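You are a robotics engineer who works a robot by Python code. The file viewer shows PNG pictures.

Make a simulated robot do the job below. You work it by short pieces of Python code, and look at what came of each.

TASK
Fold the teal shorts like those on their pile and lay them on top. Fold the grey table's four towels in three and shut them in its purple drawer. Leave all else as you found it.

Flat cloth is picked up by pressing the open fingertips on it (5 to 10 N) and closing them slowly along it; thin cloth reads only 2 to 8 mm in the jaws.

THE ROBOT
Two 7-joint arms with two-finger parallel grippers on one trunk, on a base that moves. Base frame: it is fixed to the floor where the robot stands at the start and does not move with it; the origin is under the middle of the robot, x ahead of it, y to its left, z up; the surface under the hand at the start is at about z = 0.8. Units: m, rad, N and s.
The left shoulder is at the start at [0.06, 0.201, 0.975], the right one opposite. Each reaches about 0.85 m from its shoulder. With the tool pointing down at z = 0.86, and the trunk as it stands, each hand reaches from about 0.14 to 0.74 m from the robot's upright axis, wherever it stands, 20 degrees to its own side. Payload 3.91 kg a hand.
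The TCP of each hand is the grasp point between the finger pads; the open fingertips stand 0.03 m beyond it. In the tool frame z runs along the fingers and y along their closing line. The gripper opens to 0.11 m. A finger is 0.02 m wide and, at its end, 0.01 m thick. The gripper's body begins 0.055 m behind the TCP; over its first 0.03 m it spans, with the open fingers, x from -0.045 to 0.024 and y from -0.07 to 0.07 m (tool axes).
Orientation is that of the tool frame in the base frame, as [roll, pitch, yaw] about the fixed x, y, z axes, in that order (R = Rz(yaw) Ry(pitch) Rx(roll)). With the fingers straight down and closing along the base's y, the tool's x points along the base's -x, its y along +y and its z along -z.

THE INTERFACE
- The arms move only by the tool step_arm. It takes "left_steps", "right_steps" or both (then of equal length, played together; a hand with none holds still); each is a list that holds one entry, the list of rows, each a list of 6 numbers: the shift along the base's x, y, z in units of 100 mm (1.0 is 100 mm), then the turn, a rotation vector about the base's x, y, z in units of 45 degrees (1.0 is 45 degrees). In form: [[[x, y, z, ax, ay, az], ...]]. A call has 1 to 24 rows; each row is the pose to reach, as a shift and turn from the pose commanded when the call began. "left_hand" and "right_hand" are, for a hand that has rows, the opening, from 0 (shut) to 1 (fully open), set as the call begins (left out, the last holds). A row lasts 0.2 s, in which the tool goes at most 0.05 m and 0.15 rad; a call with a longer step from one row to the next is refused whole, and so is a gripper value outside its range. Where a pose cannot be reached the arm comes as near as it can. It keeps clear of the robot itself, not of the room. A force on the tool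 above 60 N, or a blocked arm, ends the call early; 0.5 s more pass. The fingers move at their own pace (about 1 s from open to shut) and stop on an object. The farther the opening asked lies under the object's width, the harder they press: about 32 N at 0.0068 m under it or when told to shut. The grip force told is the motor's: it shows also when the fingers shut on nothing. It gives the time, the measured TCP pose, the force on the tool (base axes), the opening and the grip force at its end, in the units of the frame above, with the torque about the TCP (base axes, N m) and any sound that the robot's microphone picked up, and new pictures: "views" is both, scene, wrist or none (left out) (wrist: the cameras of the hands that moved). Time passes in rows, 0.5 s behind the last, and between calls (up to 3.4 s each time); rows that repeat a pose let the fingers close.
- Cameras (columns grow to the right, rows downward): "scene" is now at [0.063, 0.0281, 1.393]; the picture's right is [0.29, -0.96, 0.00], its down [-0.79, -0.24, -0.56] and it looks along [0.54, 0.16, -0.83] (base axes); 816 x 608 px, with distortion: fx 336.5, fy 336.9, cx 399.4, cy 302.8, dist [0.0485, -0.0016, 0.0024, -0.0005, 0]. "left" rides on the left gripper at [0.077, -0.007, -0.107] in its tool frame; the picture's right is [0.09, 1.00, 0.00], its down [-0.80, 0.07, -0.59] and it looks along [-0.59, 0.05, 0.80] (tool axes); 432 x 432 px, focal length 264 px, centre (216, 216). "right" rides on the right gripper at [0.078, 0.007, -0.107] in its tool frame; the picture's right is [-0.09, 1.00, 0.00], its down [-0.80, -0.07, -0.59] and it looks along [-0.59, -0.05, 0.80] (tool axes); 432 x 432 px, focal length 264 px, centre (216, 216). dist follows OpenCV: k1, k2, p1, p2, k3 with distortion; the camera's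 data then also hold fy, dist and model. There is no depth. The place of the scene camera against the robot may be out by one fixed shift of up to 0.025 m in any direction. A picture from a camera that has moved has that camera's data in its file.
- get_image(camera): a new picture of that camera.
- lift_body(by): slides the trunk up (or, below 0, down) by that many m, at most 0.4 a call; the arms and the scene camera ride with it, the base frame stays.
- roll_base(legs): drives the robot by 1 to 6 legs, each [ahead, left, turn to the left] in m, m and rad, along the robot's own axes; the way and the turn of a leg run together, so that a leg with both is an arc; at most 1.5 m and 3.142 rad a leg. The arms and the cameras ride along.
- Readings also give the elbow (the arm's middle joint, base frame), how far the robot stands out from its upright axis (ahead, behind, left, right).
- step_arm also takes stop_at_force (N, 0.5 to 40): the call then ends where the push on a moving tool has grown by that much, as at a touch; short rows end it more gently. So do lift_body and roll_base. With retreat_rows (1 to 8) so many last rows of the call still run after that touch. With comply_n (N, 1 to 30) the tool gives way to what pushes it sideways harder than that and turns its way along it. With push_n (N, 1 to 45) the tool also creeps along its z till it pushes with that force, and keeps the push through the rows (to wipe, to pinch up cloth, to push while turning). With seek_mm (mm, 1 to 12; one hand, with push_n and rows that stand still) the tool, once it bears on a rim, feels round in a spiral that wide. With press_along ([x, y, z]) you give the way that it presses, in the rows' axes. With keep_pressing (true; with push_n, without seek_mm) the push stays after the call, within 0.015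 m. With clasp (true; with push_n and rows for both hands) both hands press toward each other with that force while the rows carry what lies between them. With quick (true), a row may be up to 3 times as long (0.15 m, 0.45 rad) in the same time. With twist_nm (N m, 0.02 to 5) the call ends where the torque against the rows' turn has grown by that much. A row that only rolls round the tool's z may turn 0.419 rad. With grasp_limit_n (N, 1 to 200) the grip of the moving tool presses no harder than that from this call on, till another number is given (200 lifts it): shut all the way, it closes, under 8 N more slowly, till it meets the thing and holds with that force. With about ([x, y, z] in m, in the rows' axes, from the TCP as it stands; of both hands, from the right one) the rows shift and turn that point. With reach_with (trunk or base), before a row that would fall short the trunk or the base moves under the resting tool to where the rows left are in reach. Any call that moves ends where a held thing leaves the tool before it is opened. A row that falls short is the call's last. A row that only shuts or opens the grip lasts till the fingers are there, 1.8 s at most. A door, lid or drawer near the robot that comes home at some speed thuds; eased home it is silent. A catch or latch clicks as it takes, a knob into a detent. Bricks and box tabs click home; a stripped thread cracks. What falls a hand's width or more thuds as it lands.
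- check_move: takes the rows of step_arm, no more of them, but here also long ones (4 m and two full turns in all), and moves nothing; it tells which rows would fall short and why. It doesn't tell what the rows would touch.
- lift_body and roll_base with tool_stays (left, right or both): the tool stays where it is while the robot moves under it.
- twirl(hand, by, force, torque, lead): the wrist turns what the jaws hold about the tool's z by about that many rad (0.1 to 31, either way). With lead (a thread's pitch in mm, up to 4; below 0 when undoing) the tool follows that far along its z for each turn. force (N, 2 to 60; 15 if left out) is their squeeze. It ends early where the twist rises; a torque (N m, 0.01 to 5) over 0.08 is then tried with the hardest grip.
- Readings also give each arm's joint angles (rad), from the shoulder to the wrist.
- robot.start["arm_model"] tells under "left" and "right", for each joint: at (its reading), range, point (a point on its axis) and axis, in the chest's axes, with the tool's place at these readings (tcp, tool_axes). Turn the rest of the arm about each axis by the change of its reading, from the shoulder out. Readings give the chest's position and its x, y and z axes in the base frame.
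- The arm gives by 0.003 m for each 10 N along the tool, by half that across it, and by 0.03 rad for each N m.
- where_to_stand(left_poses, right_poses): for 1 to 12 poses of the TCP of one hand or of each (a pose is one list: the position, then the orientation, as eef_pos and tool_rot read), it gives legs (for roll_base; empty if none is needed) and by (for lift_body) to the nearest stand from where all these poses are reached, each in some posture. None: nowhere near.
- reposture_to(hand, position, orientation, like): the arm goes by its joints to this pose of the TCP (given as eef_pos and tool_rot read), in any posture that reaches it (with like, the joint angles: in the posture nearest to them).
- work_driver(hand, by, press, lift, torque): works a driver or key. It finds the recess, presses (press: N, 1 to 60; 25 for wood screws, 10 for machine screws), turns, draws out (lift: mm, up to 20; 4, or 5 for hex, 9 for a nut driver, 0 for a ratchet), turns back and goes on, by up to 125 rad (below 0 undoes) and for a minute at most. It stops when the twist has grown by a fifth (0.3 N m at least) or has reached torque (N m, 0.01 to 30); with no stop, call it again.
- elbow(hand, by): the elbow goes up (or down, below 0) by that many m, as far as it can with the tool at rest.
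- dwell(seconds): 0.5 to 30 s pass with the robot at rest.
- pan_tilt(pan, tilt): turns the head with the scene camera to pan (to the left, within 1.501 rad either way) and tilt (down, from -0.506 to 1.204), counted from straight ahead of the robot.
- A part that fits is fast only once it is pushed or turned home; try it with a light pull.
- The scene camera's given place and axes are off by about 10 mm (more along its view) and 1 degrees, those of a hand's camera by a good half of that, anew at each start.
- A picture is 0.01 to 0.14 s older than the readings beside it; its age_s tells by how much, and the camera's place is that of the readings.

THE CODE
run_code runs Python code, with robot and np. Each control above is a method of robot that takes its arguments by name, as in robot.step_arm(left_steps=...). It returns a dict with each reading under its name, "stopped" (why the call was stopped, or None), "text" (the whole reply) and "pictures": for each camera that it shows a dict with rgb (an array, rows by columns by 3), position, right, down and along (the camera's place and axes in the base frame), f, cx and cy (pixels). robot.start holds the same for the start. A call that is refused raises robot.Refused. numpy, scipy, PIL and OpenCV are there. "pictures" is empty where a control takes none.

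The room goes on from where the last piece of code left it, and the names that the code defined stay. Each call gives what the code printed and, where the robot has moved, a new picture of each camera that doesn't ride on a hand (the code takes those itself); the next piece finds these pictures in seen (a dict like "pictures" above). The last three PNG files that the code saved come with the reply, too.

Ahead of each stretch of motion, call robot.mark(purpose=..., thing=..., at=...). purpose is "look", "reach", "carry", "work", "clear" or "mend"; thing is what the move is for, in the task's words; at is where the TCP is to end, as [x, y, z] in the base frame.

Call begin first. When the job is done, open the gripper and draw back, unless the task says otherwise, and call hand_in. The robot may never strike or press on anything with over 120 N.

Request:
begin()

```text
The code runs in /workdir/runs/start0.
time_s: 0.0
left_eef_pos: [0.4308, 0.3337, 0.8541]
left_tool_rot: [3.142, 0.0, 3.14]
left_contact_force: [0.0, 0.0, 0.0]
left_ft_torque: [0.0, 0.0, 0.0]
left_gripper_width: 0.1101
left_gripper_force: 0.1
left_joint angles: [0.18, 0.398, -0.091, 1.815, -0.398, 0.876, -0.014]
left_elbow: [0.189, 0.33, 1.26]
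right_eef_pos: [0.5072, -0.0825, 0.874]
right_tool_rot: [-3.14, 0.0, 3.142]
right_contact_force: [0.0, 0.0, 0.0]
right_ft_torque: [0.0, 0.0, 0.0]
right_gripper_width: 0.1101
right_gripper_force: 0.0
right_joint angles: [-0.41, 0.731, -0.136, 1.517, -0.286, 1.023, 0.469]
right_elbow: [0.267, -0.203, 1.242]
trunk travel left (down, up): [-0.419, 0.171]
robot x, y, heading: [-0.001, 0.0024, -0.001]
stands out: [0.56, 0.29, 0.4, 0.29]
chest position: [0.002, 0.0006, 0.9748]
chest axes: [[1.0, 0.0, -0.002], [0.0, 1.0, -0.0007], [0.002, 0.0007, 1.0]]
head pan, tilt: [0.293, 0.97]
at 0 s; pictures: scene
```

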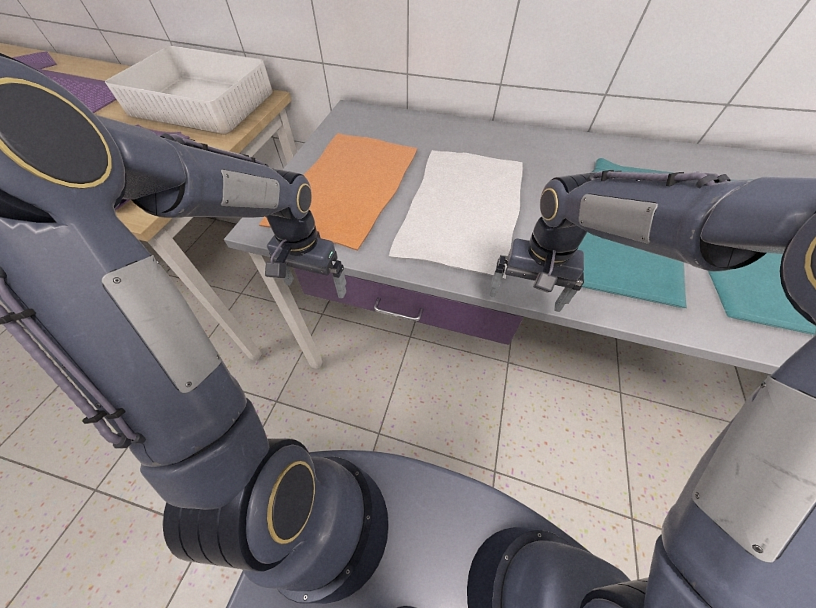

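```python
import json
from PIL import Image
s=robot.start
for k,v in s.items():
    if k not in('pictures',): print(k, v if k!='text' else '')
for k,p in s['pictures'].items():
    print(k,{a:b for a,b in p.items() if a!='rgb'})
print([m for m in dir(robot) if not m.startswith('_')])
l=robot.get_image(camera='left'); r=robot.get_image(camera='right')
print(l.keys())
pl=l['pictures']['left']; pr=r['pictures']['right']
print({a:b for a,b in pl.items() if a!='rgb'})
Image.fromarray(np.hstack([pl['rgb'],pr['rgb']])).resize((1728,864)).save('h.png')
Image.fromarray(s['pictures']['scene']['rgb']).resize((1632,1216),Image.LANCZOS).save('s.png')
```

```text
stopped None
text 
time_s 0.0
left_eef_pos [0.4308, 0.3337, 0.8541]
left_tool_rot [3.142, 0.0, 3.14]
left_contact_force [0.0, 0.0, 0.0]
left_ft_torque [0.0, 0.0, 0.0]
left_gripper_width 0.1101
left_gripper_force 0.1
left_joint angles [0.18, 0.398, -0.091, 1.815, -0.398, 0.876, -0.014]
left_elbow [0.189, 0.33, 1.26]
right_eef_pos [0.5072, -0.0825, 0.874]
right_tool_rot [-3.14, 0.0, 3.142]
right_contact_force [0.0, 0.0, 0.0]
right_ft_torque [0.0, 0.0, 0.0]
right_gripper_width 0.1101
right_gripper_force 0.0
right_joint angles [-0.41, 0.731, -0.136, 1.517, -0.286, 1.023, 0.469]
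right_elbow [0.267, -0.203, 1.242]
trunk travel left (down, up) [-0.419, 0.171]
robot x, y, heading [-0.001, 0.0024, -0.001]
stands out [0.56, 0.29, 0.4, 0.29]
chest position [0.002, 0.0006, 0.9748]
chest axes [[1.0, 0.0, -0.002], [0.0, 1.0, -0.0007], [0.002, 0.0007, 1.0]]
head pan, tilt [0.293, 0.97]
arm_model {'left': {'at': [0.17942, 0.39741, -0.08988, 1.81514, -0.39828, 0.87581, -0.01396], 'range': [[-2.25147, 2.25147], [-1.46608, 2.05949], [-2.56563, 2.56563], [0.03491, 2.6529], [-2.86234, 2.86234], [-2.00713, 2.00713], [-3.00197, 3.00197]], 'point': [[0.0583, 0.1457, -0.1507], [0.058, 0.2008, 0.0005], [0.0964, 0.2394, 0.086], [0.1862, 0.3294, 0.2856], [0.2631, 0.3304, 0.2219], [0.4265, 0.3325, 0.0867], [0.4268, 0.3325, 0.0167]], 'axis': [[-0.0019, 0.3423, 0.9396], [-0.1777, 0.9245, -0.3372], [-0.3791, -0.3805, -0.8435], [-0.2585, 0.9188, -0.2983], [-0.7704, -0.0098, 0.6375], [-0.0123, 0.9999, 0.0006], [-0.0038, -0.0007, 1.0]], 'slides': [False, False, False, False, False, False, False], 'tcp': [0.4273, 0.3326, -0.1183], 'tool_axes': [[-1.0, 0.0018, -0.0038], [0.0018, 1.0, 0.0007], [0.0038, 0.0007, -1.0]]}, 'right': {'at': [-0.40963, 0.73112, -0.13544, 1.51634, -0.28693, 1.02294, 0.46932], 'range': [[-2.25147, 2.25147], [-1.46608, 2.05949], [-2.56563, 2.56563], [0.03491, 2.6529], [-2.86234, 2.86234], [-2.00713, 2.00713], [-3.00197, 3.00197]], 'point': [[0.0583, -0.1468, -0.1509], [0.058, -0.202, 0.0002], [0.12, -0.2026, 0.0805], [0.2645, -0.2041, 0.2678], [0.3407, -0.1655, 0.2161], [0.5028, -0.0837, 0.1063], [0.5031, -0.0837, 0.0363]], 'axis': [[0.0019, 0.3435, -0.9392], [-0.3989, 0.8615, 0.3143], [0.6109, -0.006, 0.7917], [-0.3028, 0.9222, 0.2406], [0.7637, 0.3858, -0.5176], [-0.4518, 0.8921, -0.0016], [0.0041, 0.0003, -1.0]], 'slides': [False, False, False, False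, False, False, False], 'tcp': [0.5036, -0.0836, -0.0987], 'tool_axes': [[-1.0, 0.0005, -0.0041], [0.0005, 1.0, 0.0003], [0.0041, 0.0003, -1.0]]}}
scene {'position': array([0.063 , 0.0281, 1.393 ]), 'right': array([ 0.2883, -0.9575,  0.    ]), 'down': array([-0.7916, -0.2384, -0.5626]), 'along': array([ 0.5387,  0.1622, -0.8267]), 'f': 336.5, 'cx': 399.4, 'cy': 302.8, 'fy': 336.9, 'dist': array([ 0.0485, -0.0016,  0.0024, -0.0005,  0.    ]), 'model': 'radial', 'age_s': 0.092}
right {'position': array([ 0.4298, -0.0761,  0.9811]), 'right': array([8.91e-02, 9.96e-01, 4.00e-04]), 'down': array([ 0.8   , -0.0719,  0.5957]), 'along': array([ 0.5933, -0.0528, -0.8032]), 'f': 264.1, 'cx': 216.0, 'cy': 216.0, 'age_s': 0.101}
left {'position': array([0.353 , 0.3266, 0.9616]), 'right': array([-8.550e-02,  9.964e-01,  5.000e-04]), 'down': array([0.8005, 0.0684, 0.5954]), 'along': array([ 0.5933,  0.0514, -0.8034]), 'f': 264.1, 'cx': 216.0, 'cy': 216.0, 'age_s': 0.093}
['Refused', 'start']
dict_keys(['stopped', 'text', 'taken', 'pictures'])
{'position': array([0.353 , 0.3266, 0.9616]), 'right': array([-8.550e-02,  9.964e-01,  5.000e-04]), 'down': array([0.8005, 0.0684, 0.5954]), 'along': array([ 0.5933,  0.0514, -0.8034]), 'f': 264.1, 'cx': 216.0, 'cy': 216.0, 'age_s': 0.093}
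at 0 s; pictures: h.png, s.png
```

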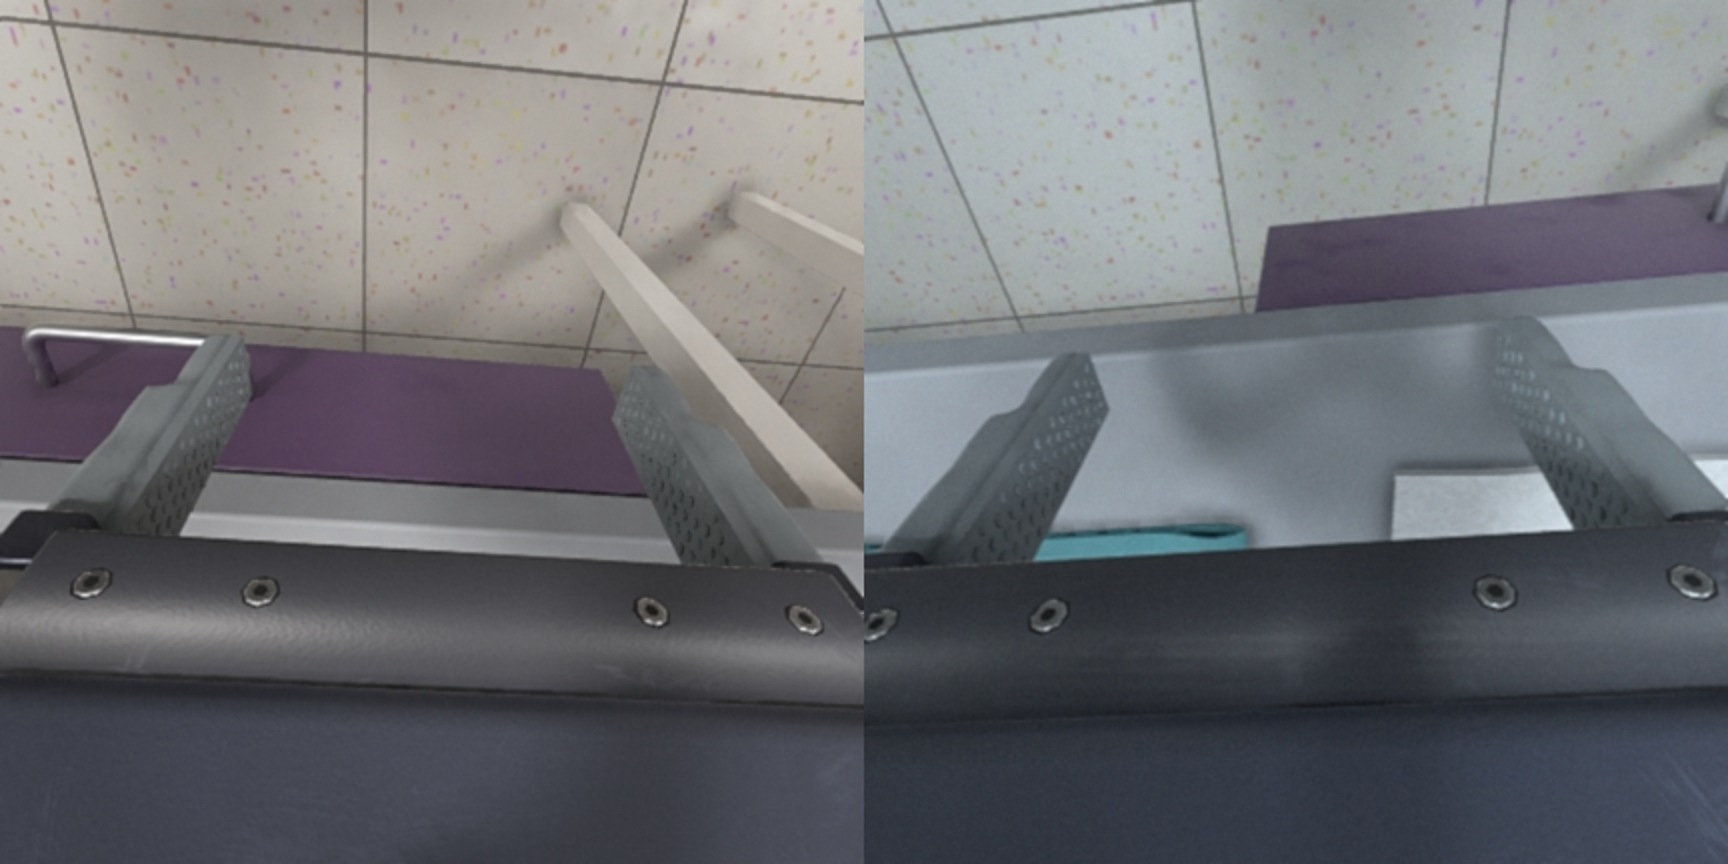

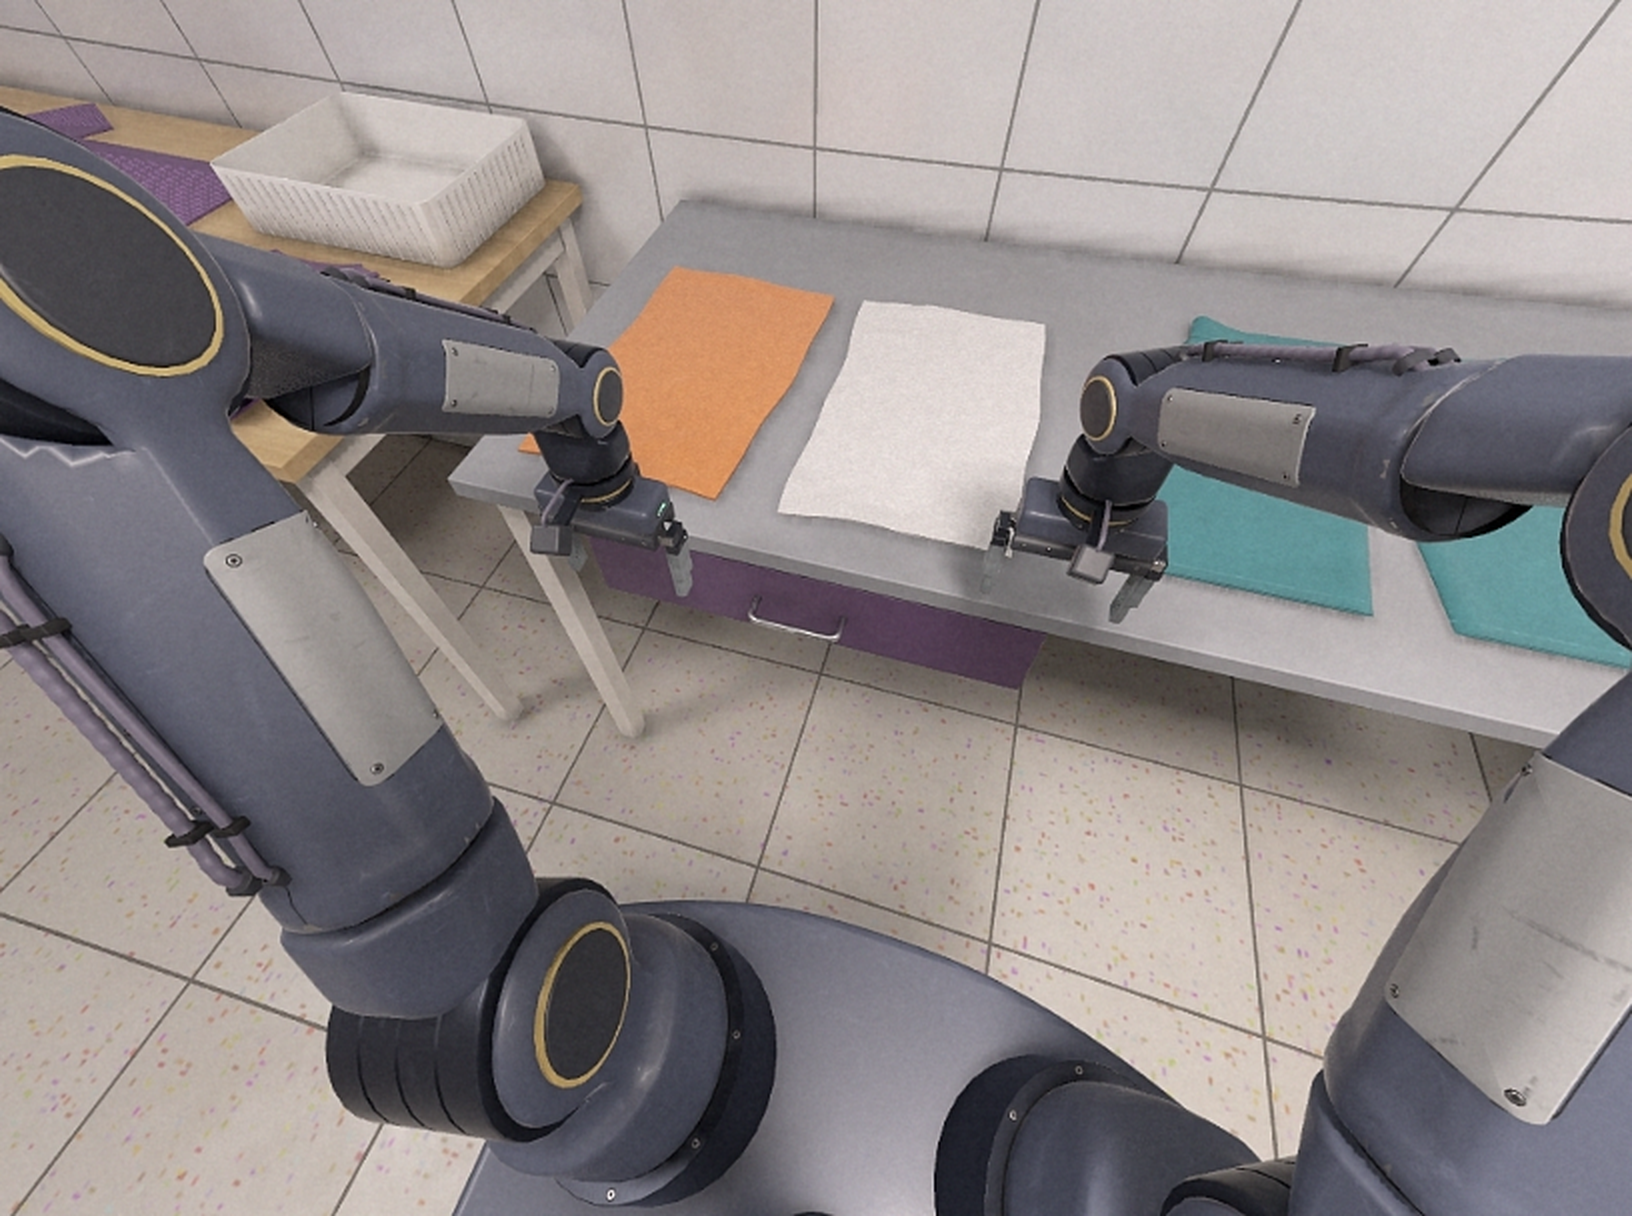

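```python
import cv2
from scipy.spatial.transform import Rotation as Rot
def Kd(p):
    K=np.array([[p['f'],0,p['cx']],[0,p.get('fy',p['f']),p['cy']],[0,0,1.]])
    d=np.array(p.get('dist',np.zeros(5)),float)
    return K,d
def Rm(p): return np.array([p['right'],p['down'],p['along']],float)
def ray(p,u,v):
    K,d=Kd(p)
    n=cv2.undistortPoints(np.array([[[u,v]]],float),K,d)[0,0]
    return Rm(p).T@np.array([n[0],n[1],1.])
def unp(p,u,v,z):
    r=ray(p,u,v); o=np.array(p['position'])
    return o+r*(z-o[2])/r[2]
def proj(p,P):
    P=np.atleast_2d(np.array(P,float)); K,d=Kd(p)
    c=(P-np.array(p['position']))@Rm(p).T
    x=c[:,0]/c[:,2]; y=c[:,1]/c[:,2]; r2=x*x+y*y
    k=1+d[0]*r2+d[1]*r2**2
    xd=x*k+2*d[2]*x*y+d[3]*(r2+2*x*x); yd=y*k+d[2]*(r2+2*y*y)+2*d[3]*x*y
    uv=np.stack([K[0,0]*xd+K[0,2],K[1,1]*yd+K[1,2]],1)
    uv[(c[:,2]<=0.01)|(r2>6)]=-1e4
    return uv
def ortho(p,z,x0,x1,y0,y1,res=0.001,grid=0.05,name=None):
    # picture: up = +x, left = +y
    xs=np.arange(x1,x0,-res); ys=np.arange(y1,y0,-res)
    X,Y=np.meshgrid(xs,ys,indexing='ij')
    uv=proj(p,np.stack([X.ravel(),Y.ravel(),np.full(X.size,z)],1)).astype(np.float32)
    im=cv2.remap(p['rgb'],uv[:,0].reshape(X.shape),uv[:,1].reshape(X.shape),cv2.INTER_CUBIC)
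    im=np.ascontiguousarray(im)
    if grid:
        ov=im.copy()
        for x in np.arange(np.ceil(x0/grid)*grid,x1,grid):
            r=int(round((x1-x)/res)); cv2.line(ov,(0,r),(im.shape[1],r),(255,255,0),1)
        for y in np.arange(np.ceil(y0/grid)*grid,y1,grid):
            c=int(round((y1-y)/res)); cv2.line(ov,(c,0),(c,im.shape[0]),(255,255,0),1)
        im=cv2.addWeighted(ov,0.3,im,0.7,0)
        for x in np.arange(np.ceil(x0/grid)*grid,x1,grid):
            r=int(round((x1-x)/res)); cv2.putText(im,'%.2f'%x,(2,r-2),0,0.4,(255,0,0),1)
        for y in np.arange(np.ceil(y0/grid)*grid,y1,grid):
            c=int(round((y1-y)/res)); cv2.putText(im,'%.2f'%y,(c+2,12),0,0.4,(255,0,0),1)
    if name: Image.fromarray(im).save(name)
    return im
def tri(obs):
    A=np.zeros((3,3));b=np.zeros(3)
    for p,u,v in obs:
        r=ray(p,u,v); r/=np.linalg.norm(r); M=np.eye(3)-np.outer(r,r)
        A+=M;b+=M@np.array(p['position'])
    P=np.linalg.solve(A,b)
    return P,[np.round(proj(p,P)[0]-[u,v],1) for p,u,v in obs]
def big(p,name,k=2,box=None):
    im=Image.fromarray(p['rgb'])
    if box: im=im.crop(box)
    im.resize((int(im.width*k),int(im.height*k)),Image.LANCZOS).save(name)
S0=s['pictures']['scene']; L0=pl; R0=pr
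robot.mark(purpose='look',thing='the grey table',at=[0.5072,-0.0825,0.874])
r=robot.pan_tilt(pan=-0.75,tilt=0.75)
S1=r['pictures']['scene']; print(r['text'])
big(S1,'s.png')
```

```text
time_s: 1.7
left_eef_pos: [0.4307, 0.3339, 0.8543]
left_tool_rot: [-3.14, -0.002, 3.14]
left_contact_force: [-0.3, 0.1, 0.2]
left_ft_torque: [-0.01, -0.04, 0.0]
left_gripper_width: 0.1101
left_gripper_force: 0.0
left_joint angles: [0.18, 0.398, -0.089, 1.813, -0.398, 0.878, -0.016]
left_elbow: [0.189, 0.33, 1.26]
right_eef_pos: [0.5072, -0.0822, 0.8743]
right_tool_rot: [-3.14, -0.002, 3.142]
right_contact_force: [-0.1, 0.1, 0.0]
right_ft_torque: [-0.02, -0.01, 0.01]
right_gripper_width: 0.1101
right_gripper_force: 0.1
right_joint angles: [-0.41, 0.731, -0.136, 1.515, -0.286, 1.026, 0.469]
right_elbow: [0.267, -0.203, 1.242]
trunk travel left (down, up): [-0.419, 0.171]
robot x, y, heading: [-0.001, 0.0024, -0.001]
stands out: [0.56, 0.29, 0.4, 0.29]
chest position: [0.002, 0.0006, 0.9748]
chest axes: [[1.0, 0.0, -0.002], [0.0, 1.0, -0.0006], [0.002, 0.0006, 1.0]]
head pan, tilt: [-0.749, 0.75]
at 2 s; pictures: scene, s.png
```

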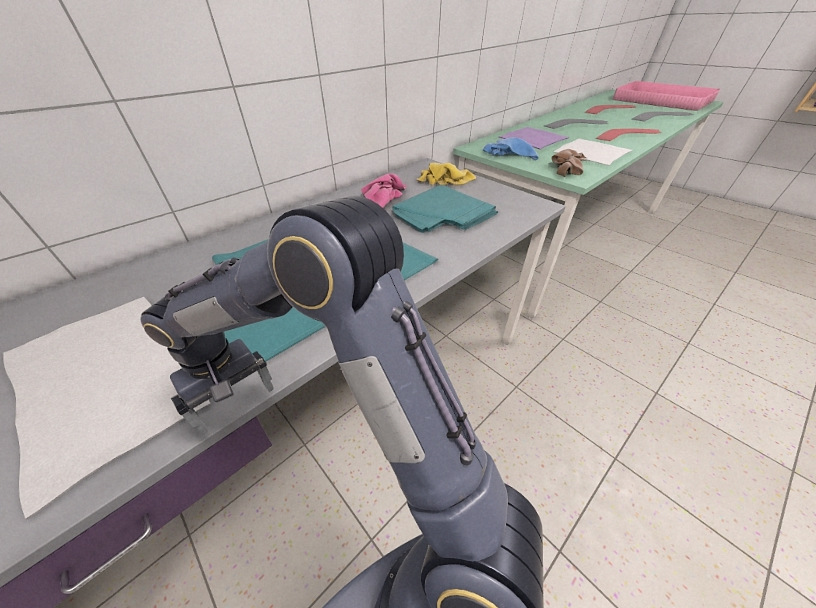

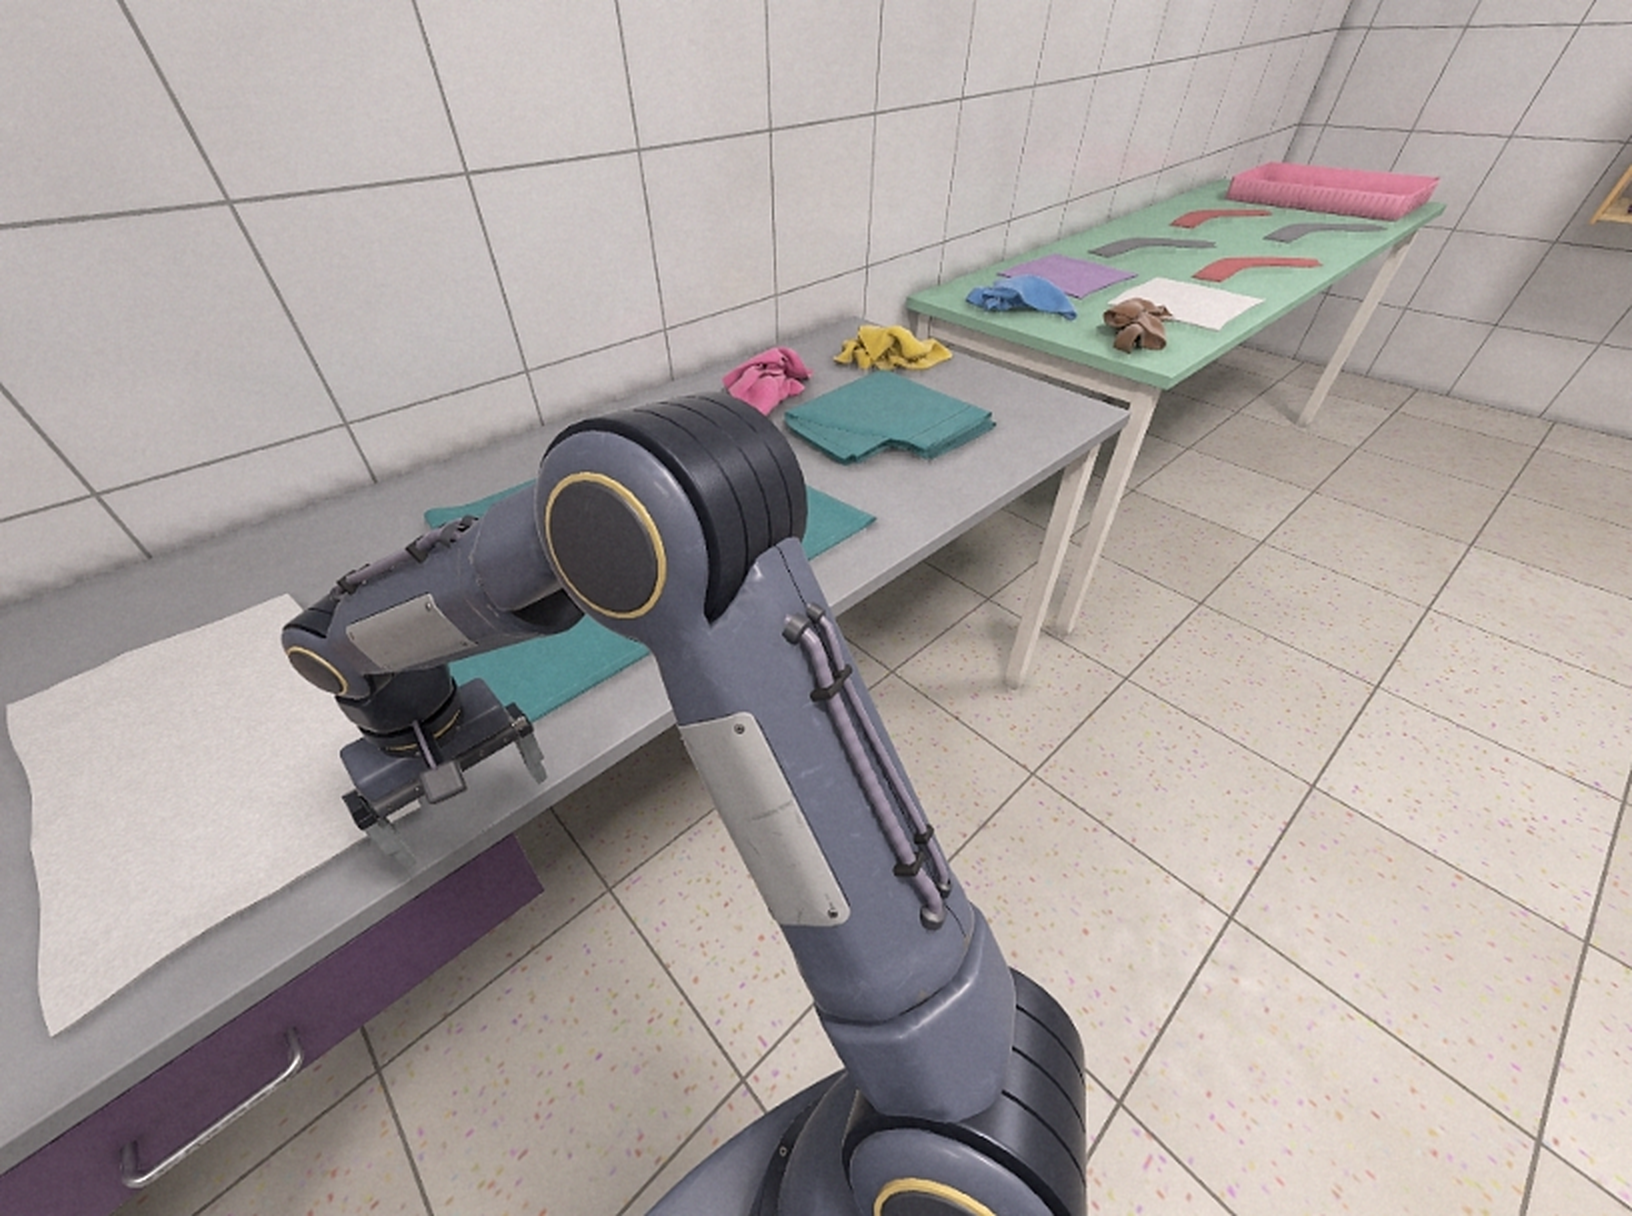

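```python
big(S1,'a.png',6,(340,140,580,280))
ortho(S1,0.8,0.35,1.15,-1.5,0.3,res=0.00125,grid=0.1,name='o1.png')
ortho(S0,0.8,0.35,1.15,-0.8,0.8,res=0.00125,grid=0.1,name='o0.png')
print({a:b for a,b in S1.items() if a!='rgb'})
```

```text
{'position': array([ 0.0551, -0.0755,  1.416 ]), 'right': array([-0.6813, -0.732 ,  0.0018]), 'down': array([-0.5005,  0.464 , -0.7309]), 'along': array([ 0.5341, -0.4989, -0.6825]), 'f': 336.5, 'cx': 399.4, 'cy': 302.8, 'fy': 336.9, 'dist': array([ 0.0485, -0.0016,  0.0024, -0.0005,  0.    ]), 'model': 'radial', 'age_s': 0.091}
at 2 s; pictures: a.png, o1.png, o0.png
```

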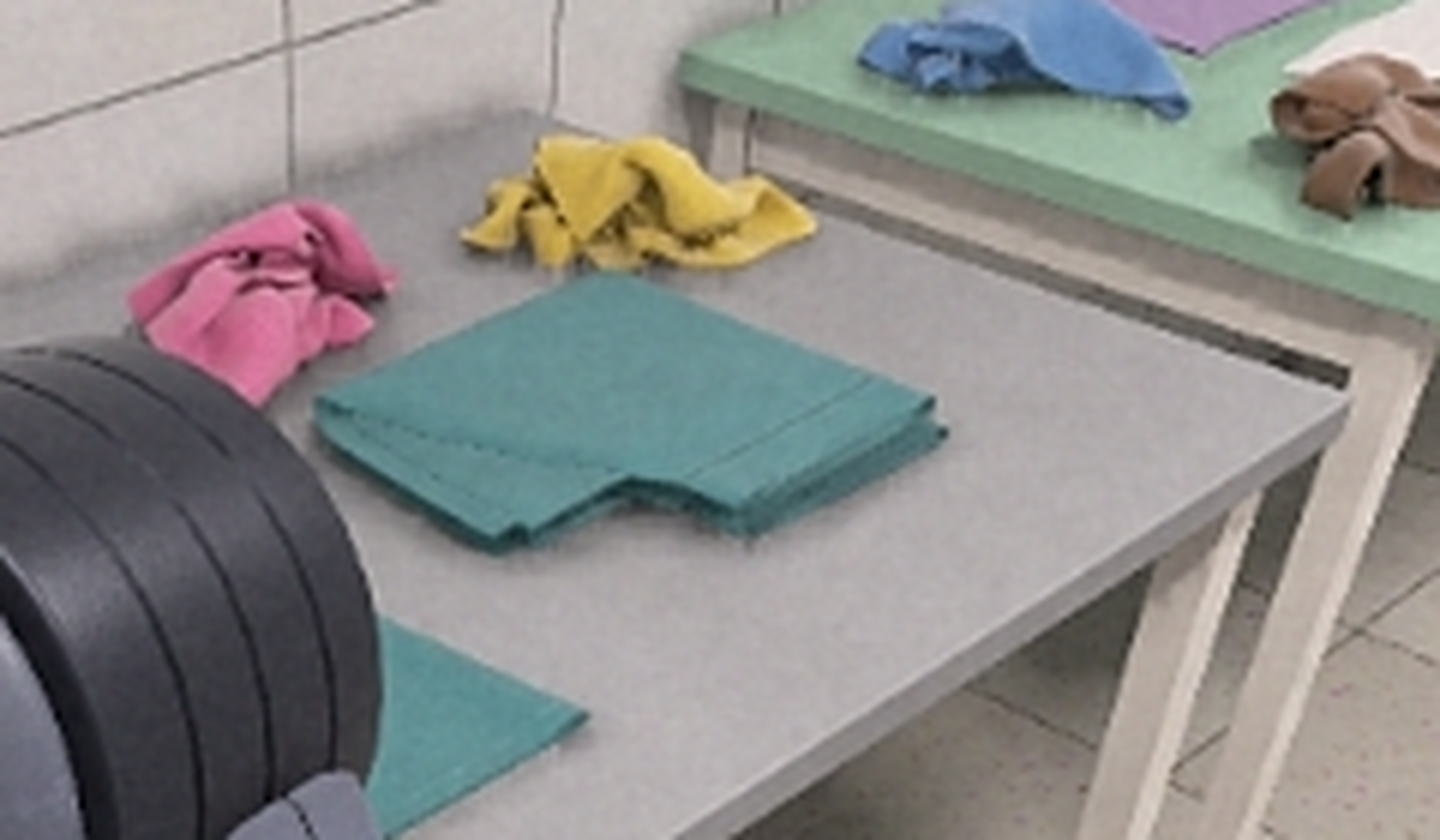

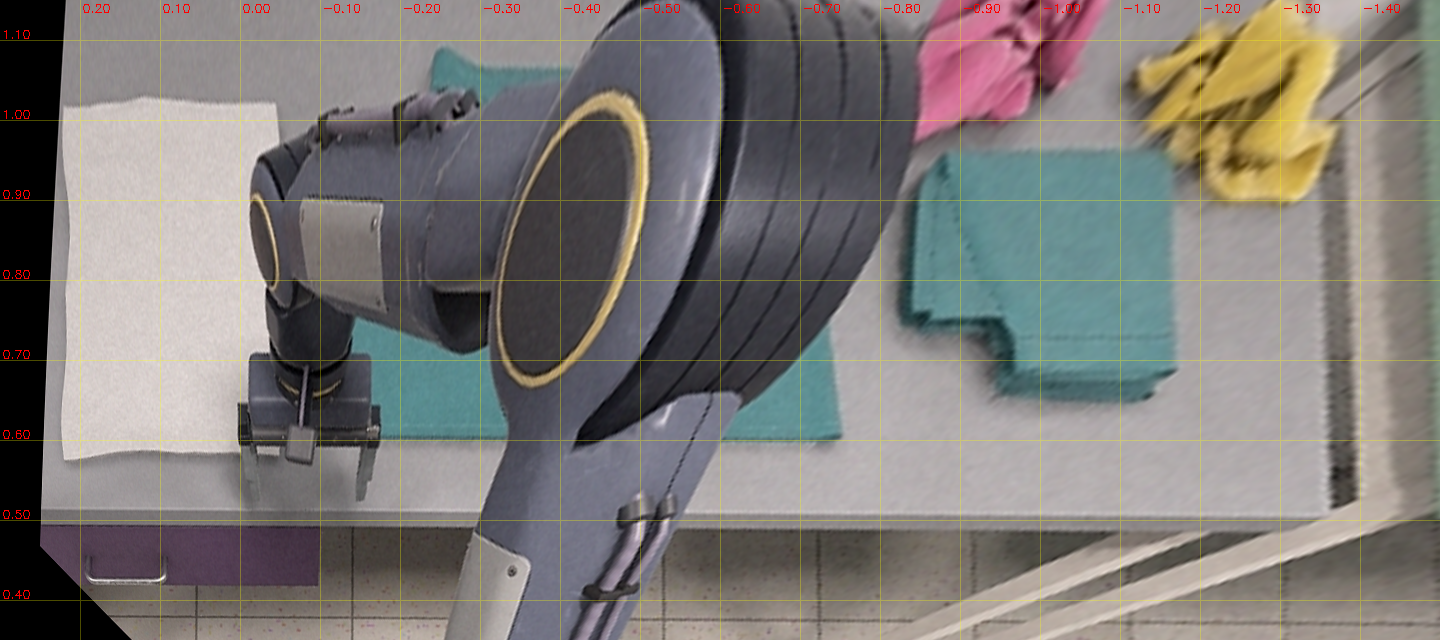

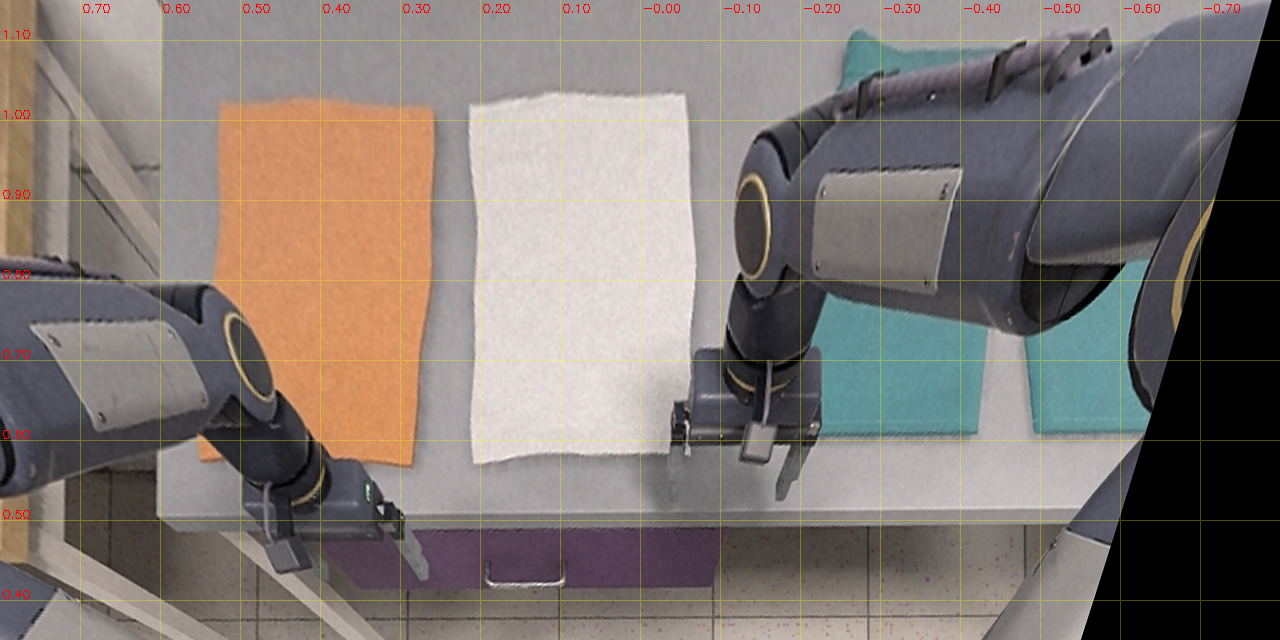

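```python
from scipy.spatial.transform import Slerp
from scipy.interpolate import PchipInterpolator
ST=dict(r)
def upd(r,show=True):
    global ST
    ST.update({k:v for k,v in r.items() if k not in('pictures',)})
    if show:
        print('t',ST['time_s'],'stopped',r.get('stopped'),'base',ST['robot x, y, heading'],'chest z',ST['chest position'][2])
        for h in('left','right'):
            print(' ',h,ST[h+'_eef_pos'],ST[h+'_tool_rot'],'F',ST[h+'_contact_force'],'w',ST[h+'_gripper_width'],'g',ST[h+'_gripper_force'],'el',ST[h+'_elbow'])
        known=('time_s','left_','right_','trunk','robot x','stands','chest','head')
        for ln in r['text'].split('\n'):
            if not ln.startswith(known): print('  !',ln)
    return r
def pos(h): return np.array(ST[h+'_eef_pos'],float)
def rot(h): return Rot.from_euler('xyz',ST[h+'_tool_rot'])
DOWN=Rot.from_euler('xyz',[np.pi,0,np.pi])
def ori(yaw=0,tilt=0,az=0):
    # yaw deg about z; then lean so the fingers point by tilt deg toward azimuth az
    a=np.radians(az); ax=np.array([np.sin(a),-np.cos(a),0])
    return Rot.from_rotvec(ax*np.radians(tilt))*Rot.from_euler('z',yaw,degrees=True)*DOWN
def dense(h,wps,p0=None,r0=None,N=400):
    # wps: list of (pos,rot or None); smooth curve through them
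    P=[pos(h) if p0 is None else np.array(p0)];R=[rot(h) if r0 is None else r0]
    for p,q in wps:
        P.append(np.array(p,float));R.append(R[-1] if q is None else q)
    P=np.array(P)
    d=[max(np.linalg.norm(P[i+1]-P[i])/0.05,(R[i+1]*R[i].inv()).magnitude()/0.15,1e-3) for i in range(len(P)-1)]
    t=np.r_[0,np.cumsum(d)]
    return P,Rot.concatenate(R),t
def sample(P,R,t,tt):
    pp=PchipInterpolator(t,P)(tt) if len(t)>2 else P[0]+np.outer((tt-t[0])/(t[-1]-t[0]),P[1]-P[0])
    return pp,Slerp(t,R)(np.clip(tt,t[0],t[-1]))
def torows(pp,rr,p0,r0):
    return [list(map(float,np.r_[(pp[i]-p0)/0.1,(rr[i]*r0.inv()).as_rotvec()/(np.pi/4)])) for i in range(len(pp))]
def ease(n):
    w=np.ones(n)
    if n>=4: w[0]=0.55;w[-1]=0.45
    if n>=8: w[1]=0.85;w[-2]=0.75
    return np.cumsum(w)/w.sum()
def plan(left=None,right=None,v=0.045,w=0.14,nmin=1):
    D={h:dense(h,x) for h,x in(('left',left),('right',right)) if x}
    if len(D)==2 and len(left)==len(right):
        dd=np.maximum(np.diff(D['left'][2]),np.diff(D['right'][2])); t=np.r_[0,np.cumsum(dd)]
        D={h:(D[h][0],D[h][1],t) for h in D}
    n=nmin
    while True:
        out={};ok=True
        for h,(P,R,t) in D.items():
            pp,rr=sample(P,R,t,np.r_[0,ease(n)]*t[-1])
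            if np.linalg.norm(np.diff(pp,axis=0),axis=1).max()>v or (rr[1:]*rr[:-1].inv()).magnitude().max()>w: ok=False
            out[h]=(pp,rr)
        if ok: return out,n
        n+=1
def check(left=None,right=None,**k):
    out,n=plan(left,right,**k)
    idx=np.unique(np.round(np.linspace(1,n,min(n,24))).astype(int))
    a={h+'_steps':[torows(pp[idx],rr[idx],pp[0],rr[0])] for h,(pp,rr) in out.items()}
    c=robot.check_move(**a); print('n',n,c['text']); return c
def go(left=None,right=None,lh=None,rh=None,v=0.045,w=0.14,nmin=1,hold=0,show=True,**k):
    out,n=plan(left,right,v,w,nmin)
    if hold:
        out={h:(np.vstack([pp]+[pp[-1:]]*hold),Rot.concatenate([rr]+[rr[-1]]*hold)) for h,(pp,rr) in out.items()}; n+=hold
    nc=int(np.ceil(n/24)); b=np.round(np.linspace(0,n,nc+1)).astype(int)
    for c in range(nc):
        a={h+'_steps':[torows(pp[b[c]+1:b[c+1]+1],rr[b[c]+1:b[c+1]+1],pp[b[c]],rr[b[c]])] for h,(pp,rr) in out.items()}
        if c==0:
            if lh is not None:a['left_hand']=lh
            if rh is not None:a['right_hand']=rh
        r=robot.step_arm(**a,**k); upd(r,show and (c==nc-1 or r['stopped']))
        if r['stopped']: break
    return r
def img(c): return robot.get_image(camera=c)['pictures'][c]
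robot.mark(purpose='reach',thing='the teal shorts',at=[0.5,-1.05,1.0])
upd(robot.lift_body(by=0.12))
check(right=[([0.27,-0.40,0.99],ori(-20))])
```

```text
t 3.7 stopped None base [-0.001, 0.0024, -0.001] chest z 1.0952
  left [0.4311, 0.3341, 0.9733] [-3.14, -0.002, 3.14] F [0.7, 0.9, -0.1] w 0.1101 g 0.0 el [0.189, 0.33, 1.3799]
  right [0.5074, -0.0822, 0.9933] [-3.14, -0.002, 3.14] F [-0.1, -0.1, 0.3] w 0.1101 g 0.0 el [0.268, -0.203, 1.362]
n 11 every row is in reach
at 4 s; pictures: scene
```

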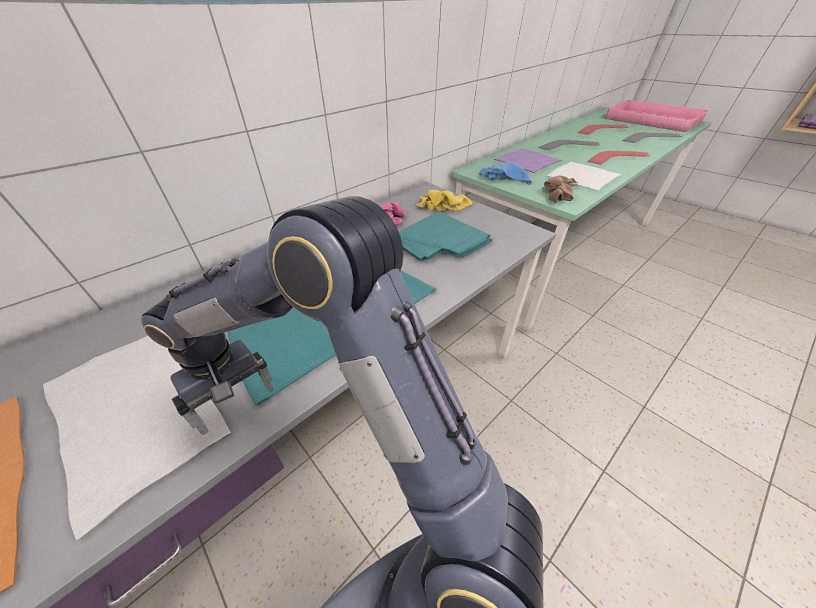

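```python
S2=seen['scene']
go(left=[([0.25,0.42,0.975],ori(0))],right=[([0.25,-0.42,0.975],ori(0))])
r=upd(robot.roll_base(legs=[[0.2,-0.68,0]]))
S3=r['pictures']['scene']
r=upd(robot.pan_tilt(pan=0,tilt=0.85),False)
S4=r['pictures']['scene']; print(ST['stands out'])
big(S4,'s.png')
ortho(S4,0.8,0.4,1.25,-1.45,0.0,res=0.001,grid=0.1,name='o.png');
```

```text
t 6.6 stopped None base [-0.001, 0.0024, -0.001] chest z 1.0952
  left [0.2493, 0.4191, 0.9765] [3.142, 0.0, 3.14] F [0.1, 0.2, 0.3] w 0.1101 g 0.1 el [0.064, 0.319, 1.412]
  right [0.249, -0.4213, 0.9759] [3.14, 0.002, -3.142] F [-0.2, -0.3, -0.1] w 0.1101 g 0.0 el [0.065, -0.319, 1.412]
  ! left joints allow a turn about the tool's z of: [2.443, -3.491]
  ! right joints allow a turn about the tool's z of: [3.491, -2.443]
t 10.6 stopped None base [0.2065, -0.6788, 0.013] chest z 1.0952
  left [0.4467, -0.2582, 0.9764] [3.142, 0.0, -3.126] F [0.6, 0.2, 0.2] w 0.1101 g 0.0 el [0.263, -0.361, 1.412]
  right [0.4604, -1.0981, 0.9761] [3.14, 0.002, -3.124] F [-0.4, -0.1, 0.2] w 0.1101 g 0.0 el [0.275, -0.999, 1.412]
[0.31, 0.29, 0.49, 0.49]
at 12 s; pictures: scene, s.png, o.png
```

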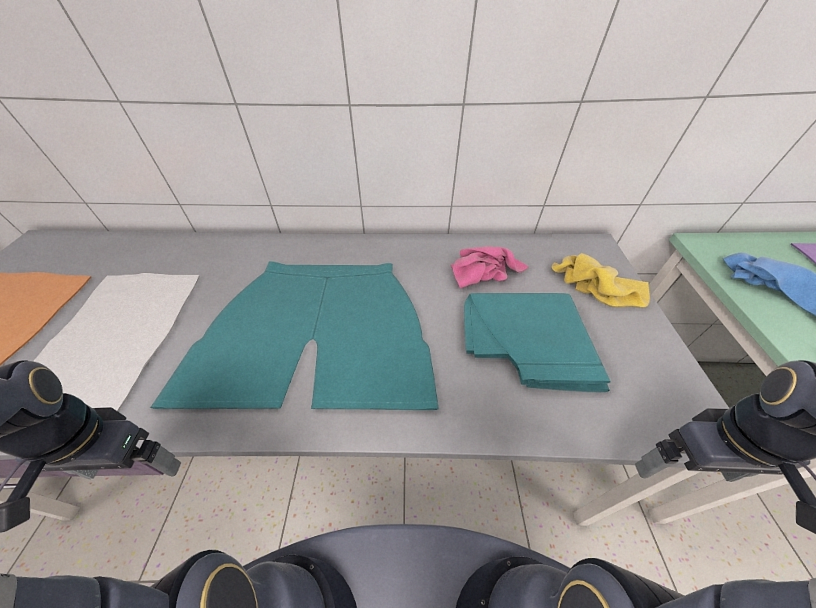

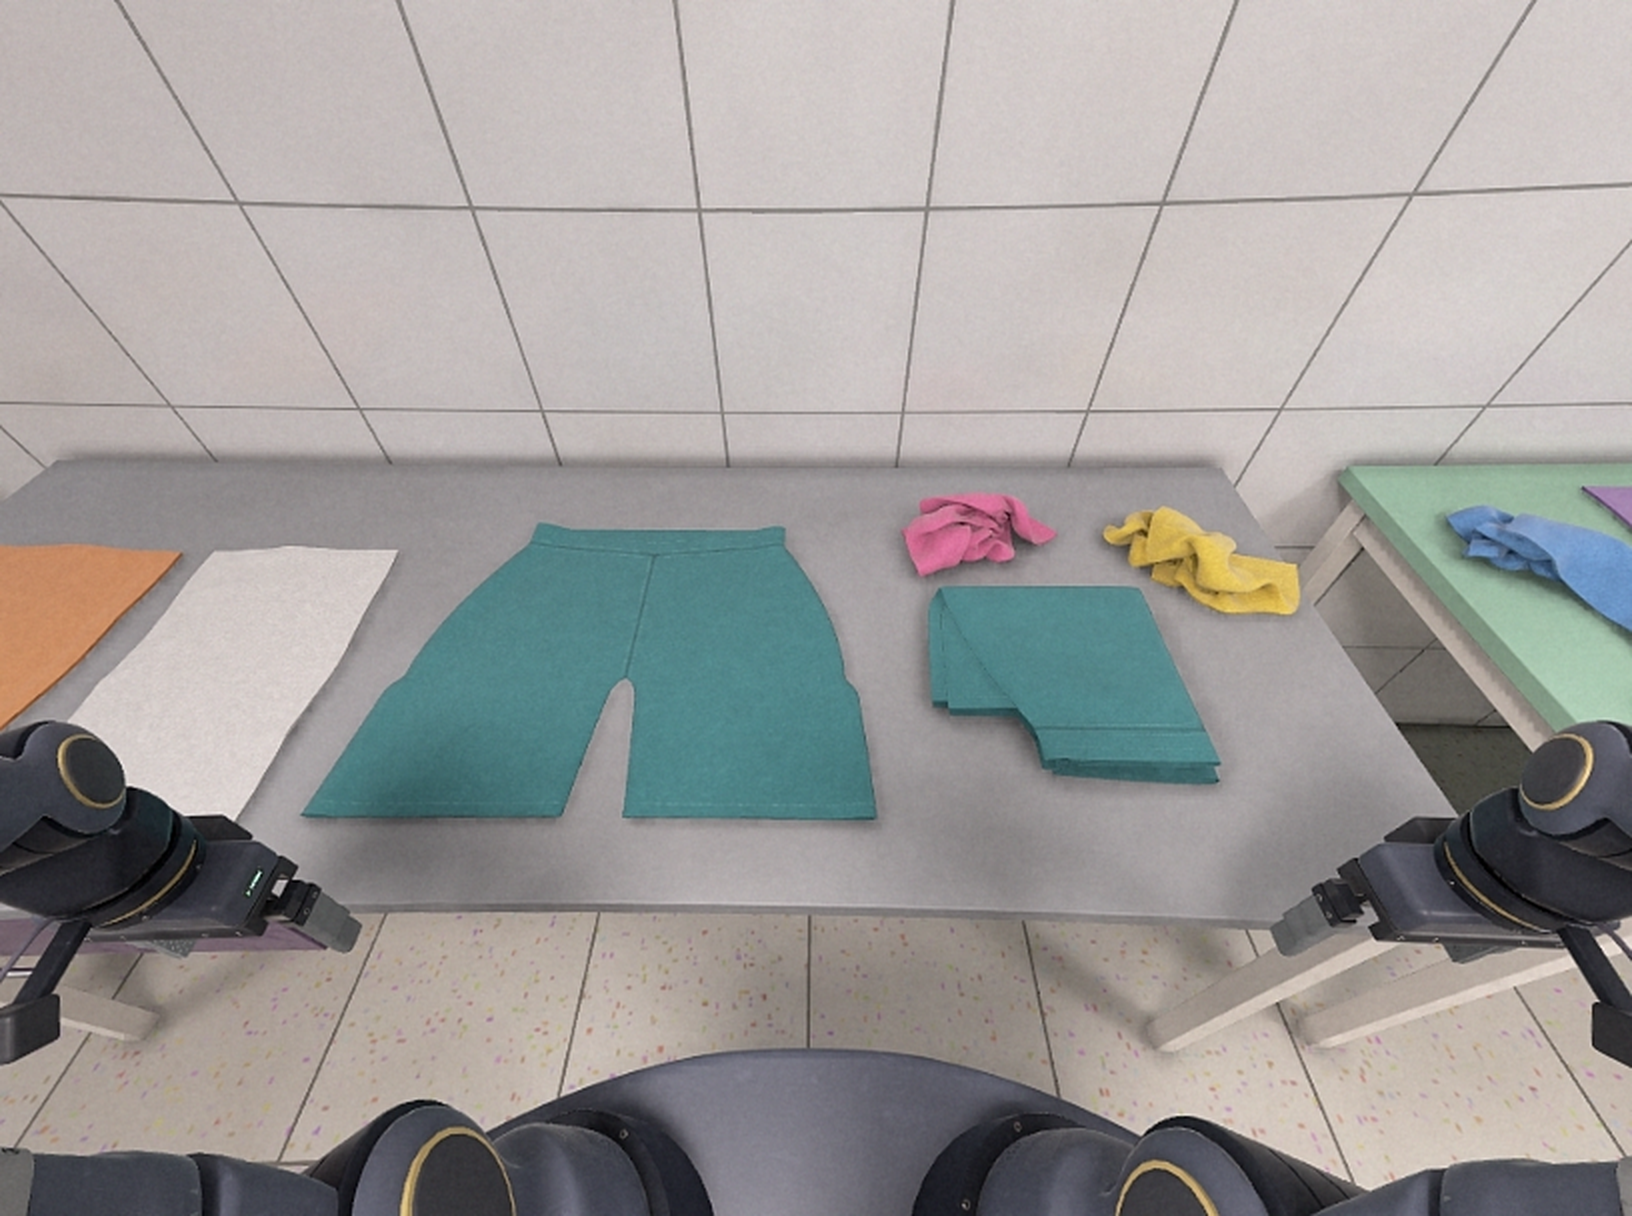

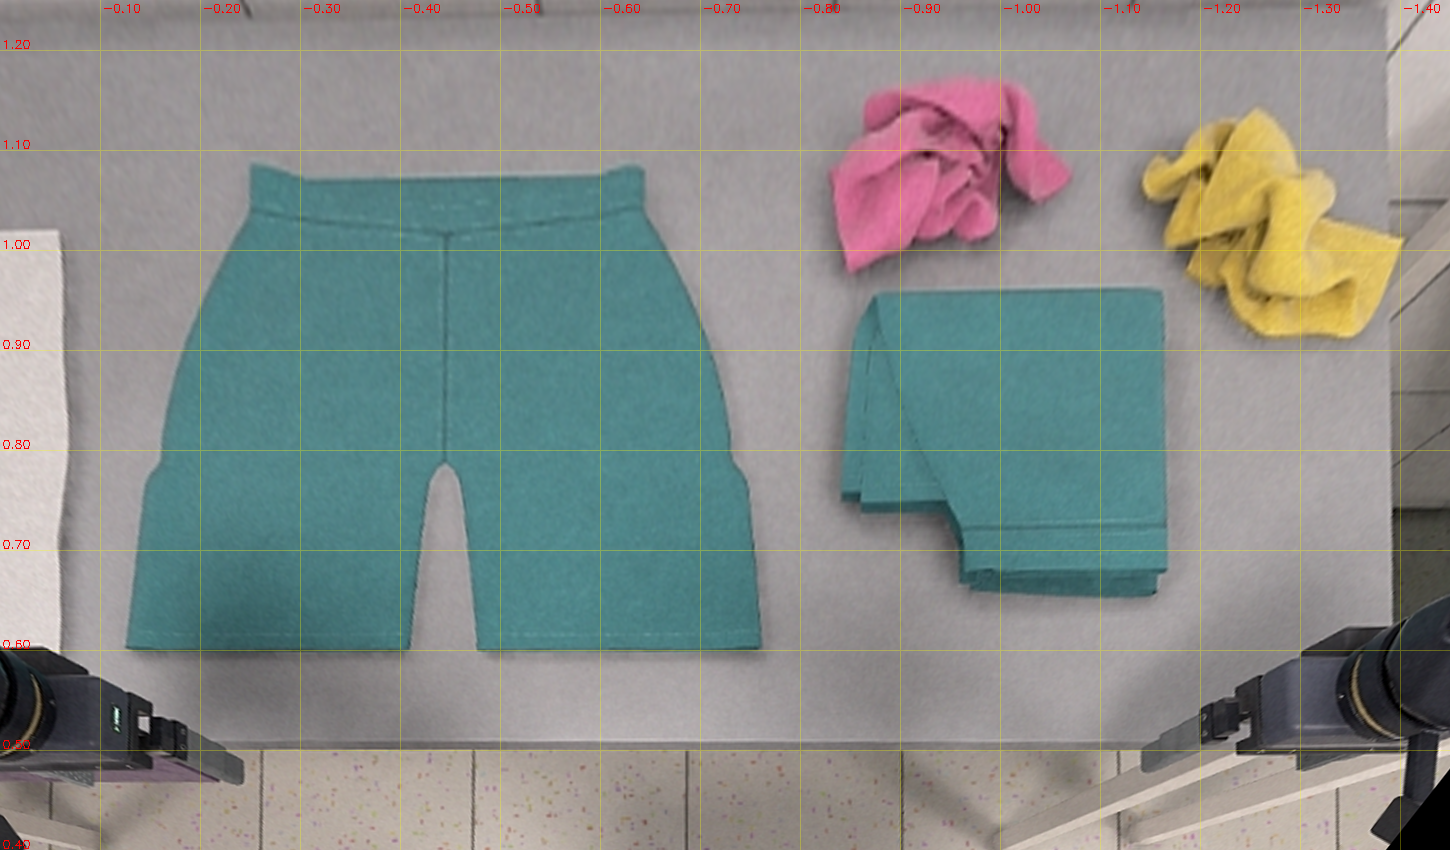

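```python
big(S4,'a.png',8,(450,280,630,400))
big(S4,'b.png',7,(440,230,660,320))
big(S3,'c.png',2)
print(tri([(S0,1045/2,324/2),(S4,398/2,550/2),(S1,290/2,594/2)]))
print(tri([(S0,1372/2,614/2),(S4,561/2,816/2)]))
print(tri([(S1,340+588/6,140+714/6),(S4,877/2,819/2)]))
print(tri([(S0,833/2,297/2),(S4,182/2,553/2)]))
print('pile',tri([(S1,340+935/6,140+397/6),(S4,1221/2,763/2)]))
print('pile',tri([(S1,340+625/6,140+272/6),(S4,1141/2,587/2)]))
print('pile',tri([(S1,340+947/6,140+432/6),(S4,1219/2,782/2)]))
```

```text
(array([ 1.02567822, -0.05253188,  0.79659422]), [array([-2.2,  2. ]), array([-1. , -0.9]), array([ 2.1, -2.1])])
(array([ 0.59720028, -0.41287496,  0.81122242]), [array([0.2, 1.1]), array([-0.3, -1. ])])
(array([ 0.60840359, -0.76249486,  0.7887178 ]), [array([0.8, 0.4]), array([-0.5, -1.2])])
(array([1.01876729, 0.25999564, 0.79177395]), [array([0.2, 1.3]), array([-0.8, -1.1])])
pile (array([ 0.68076522, -1.16675736,  0.80095267]), [array([0.4, 0.2]), array([-0.4, -0.6])])
pile (array([ 0.95123744, -1.16564071,  0.80083836]), [array([-1.1, -0.9]), array([1. , 1.9])])
pile (array([ 0.66699588, -1.16751459,  0.78155269]), [array([0.5, 0.2]), array([-0.5, -0.8])])
at 12 s; pictures: a.png, b.png, c.png
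```

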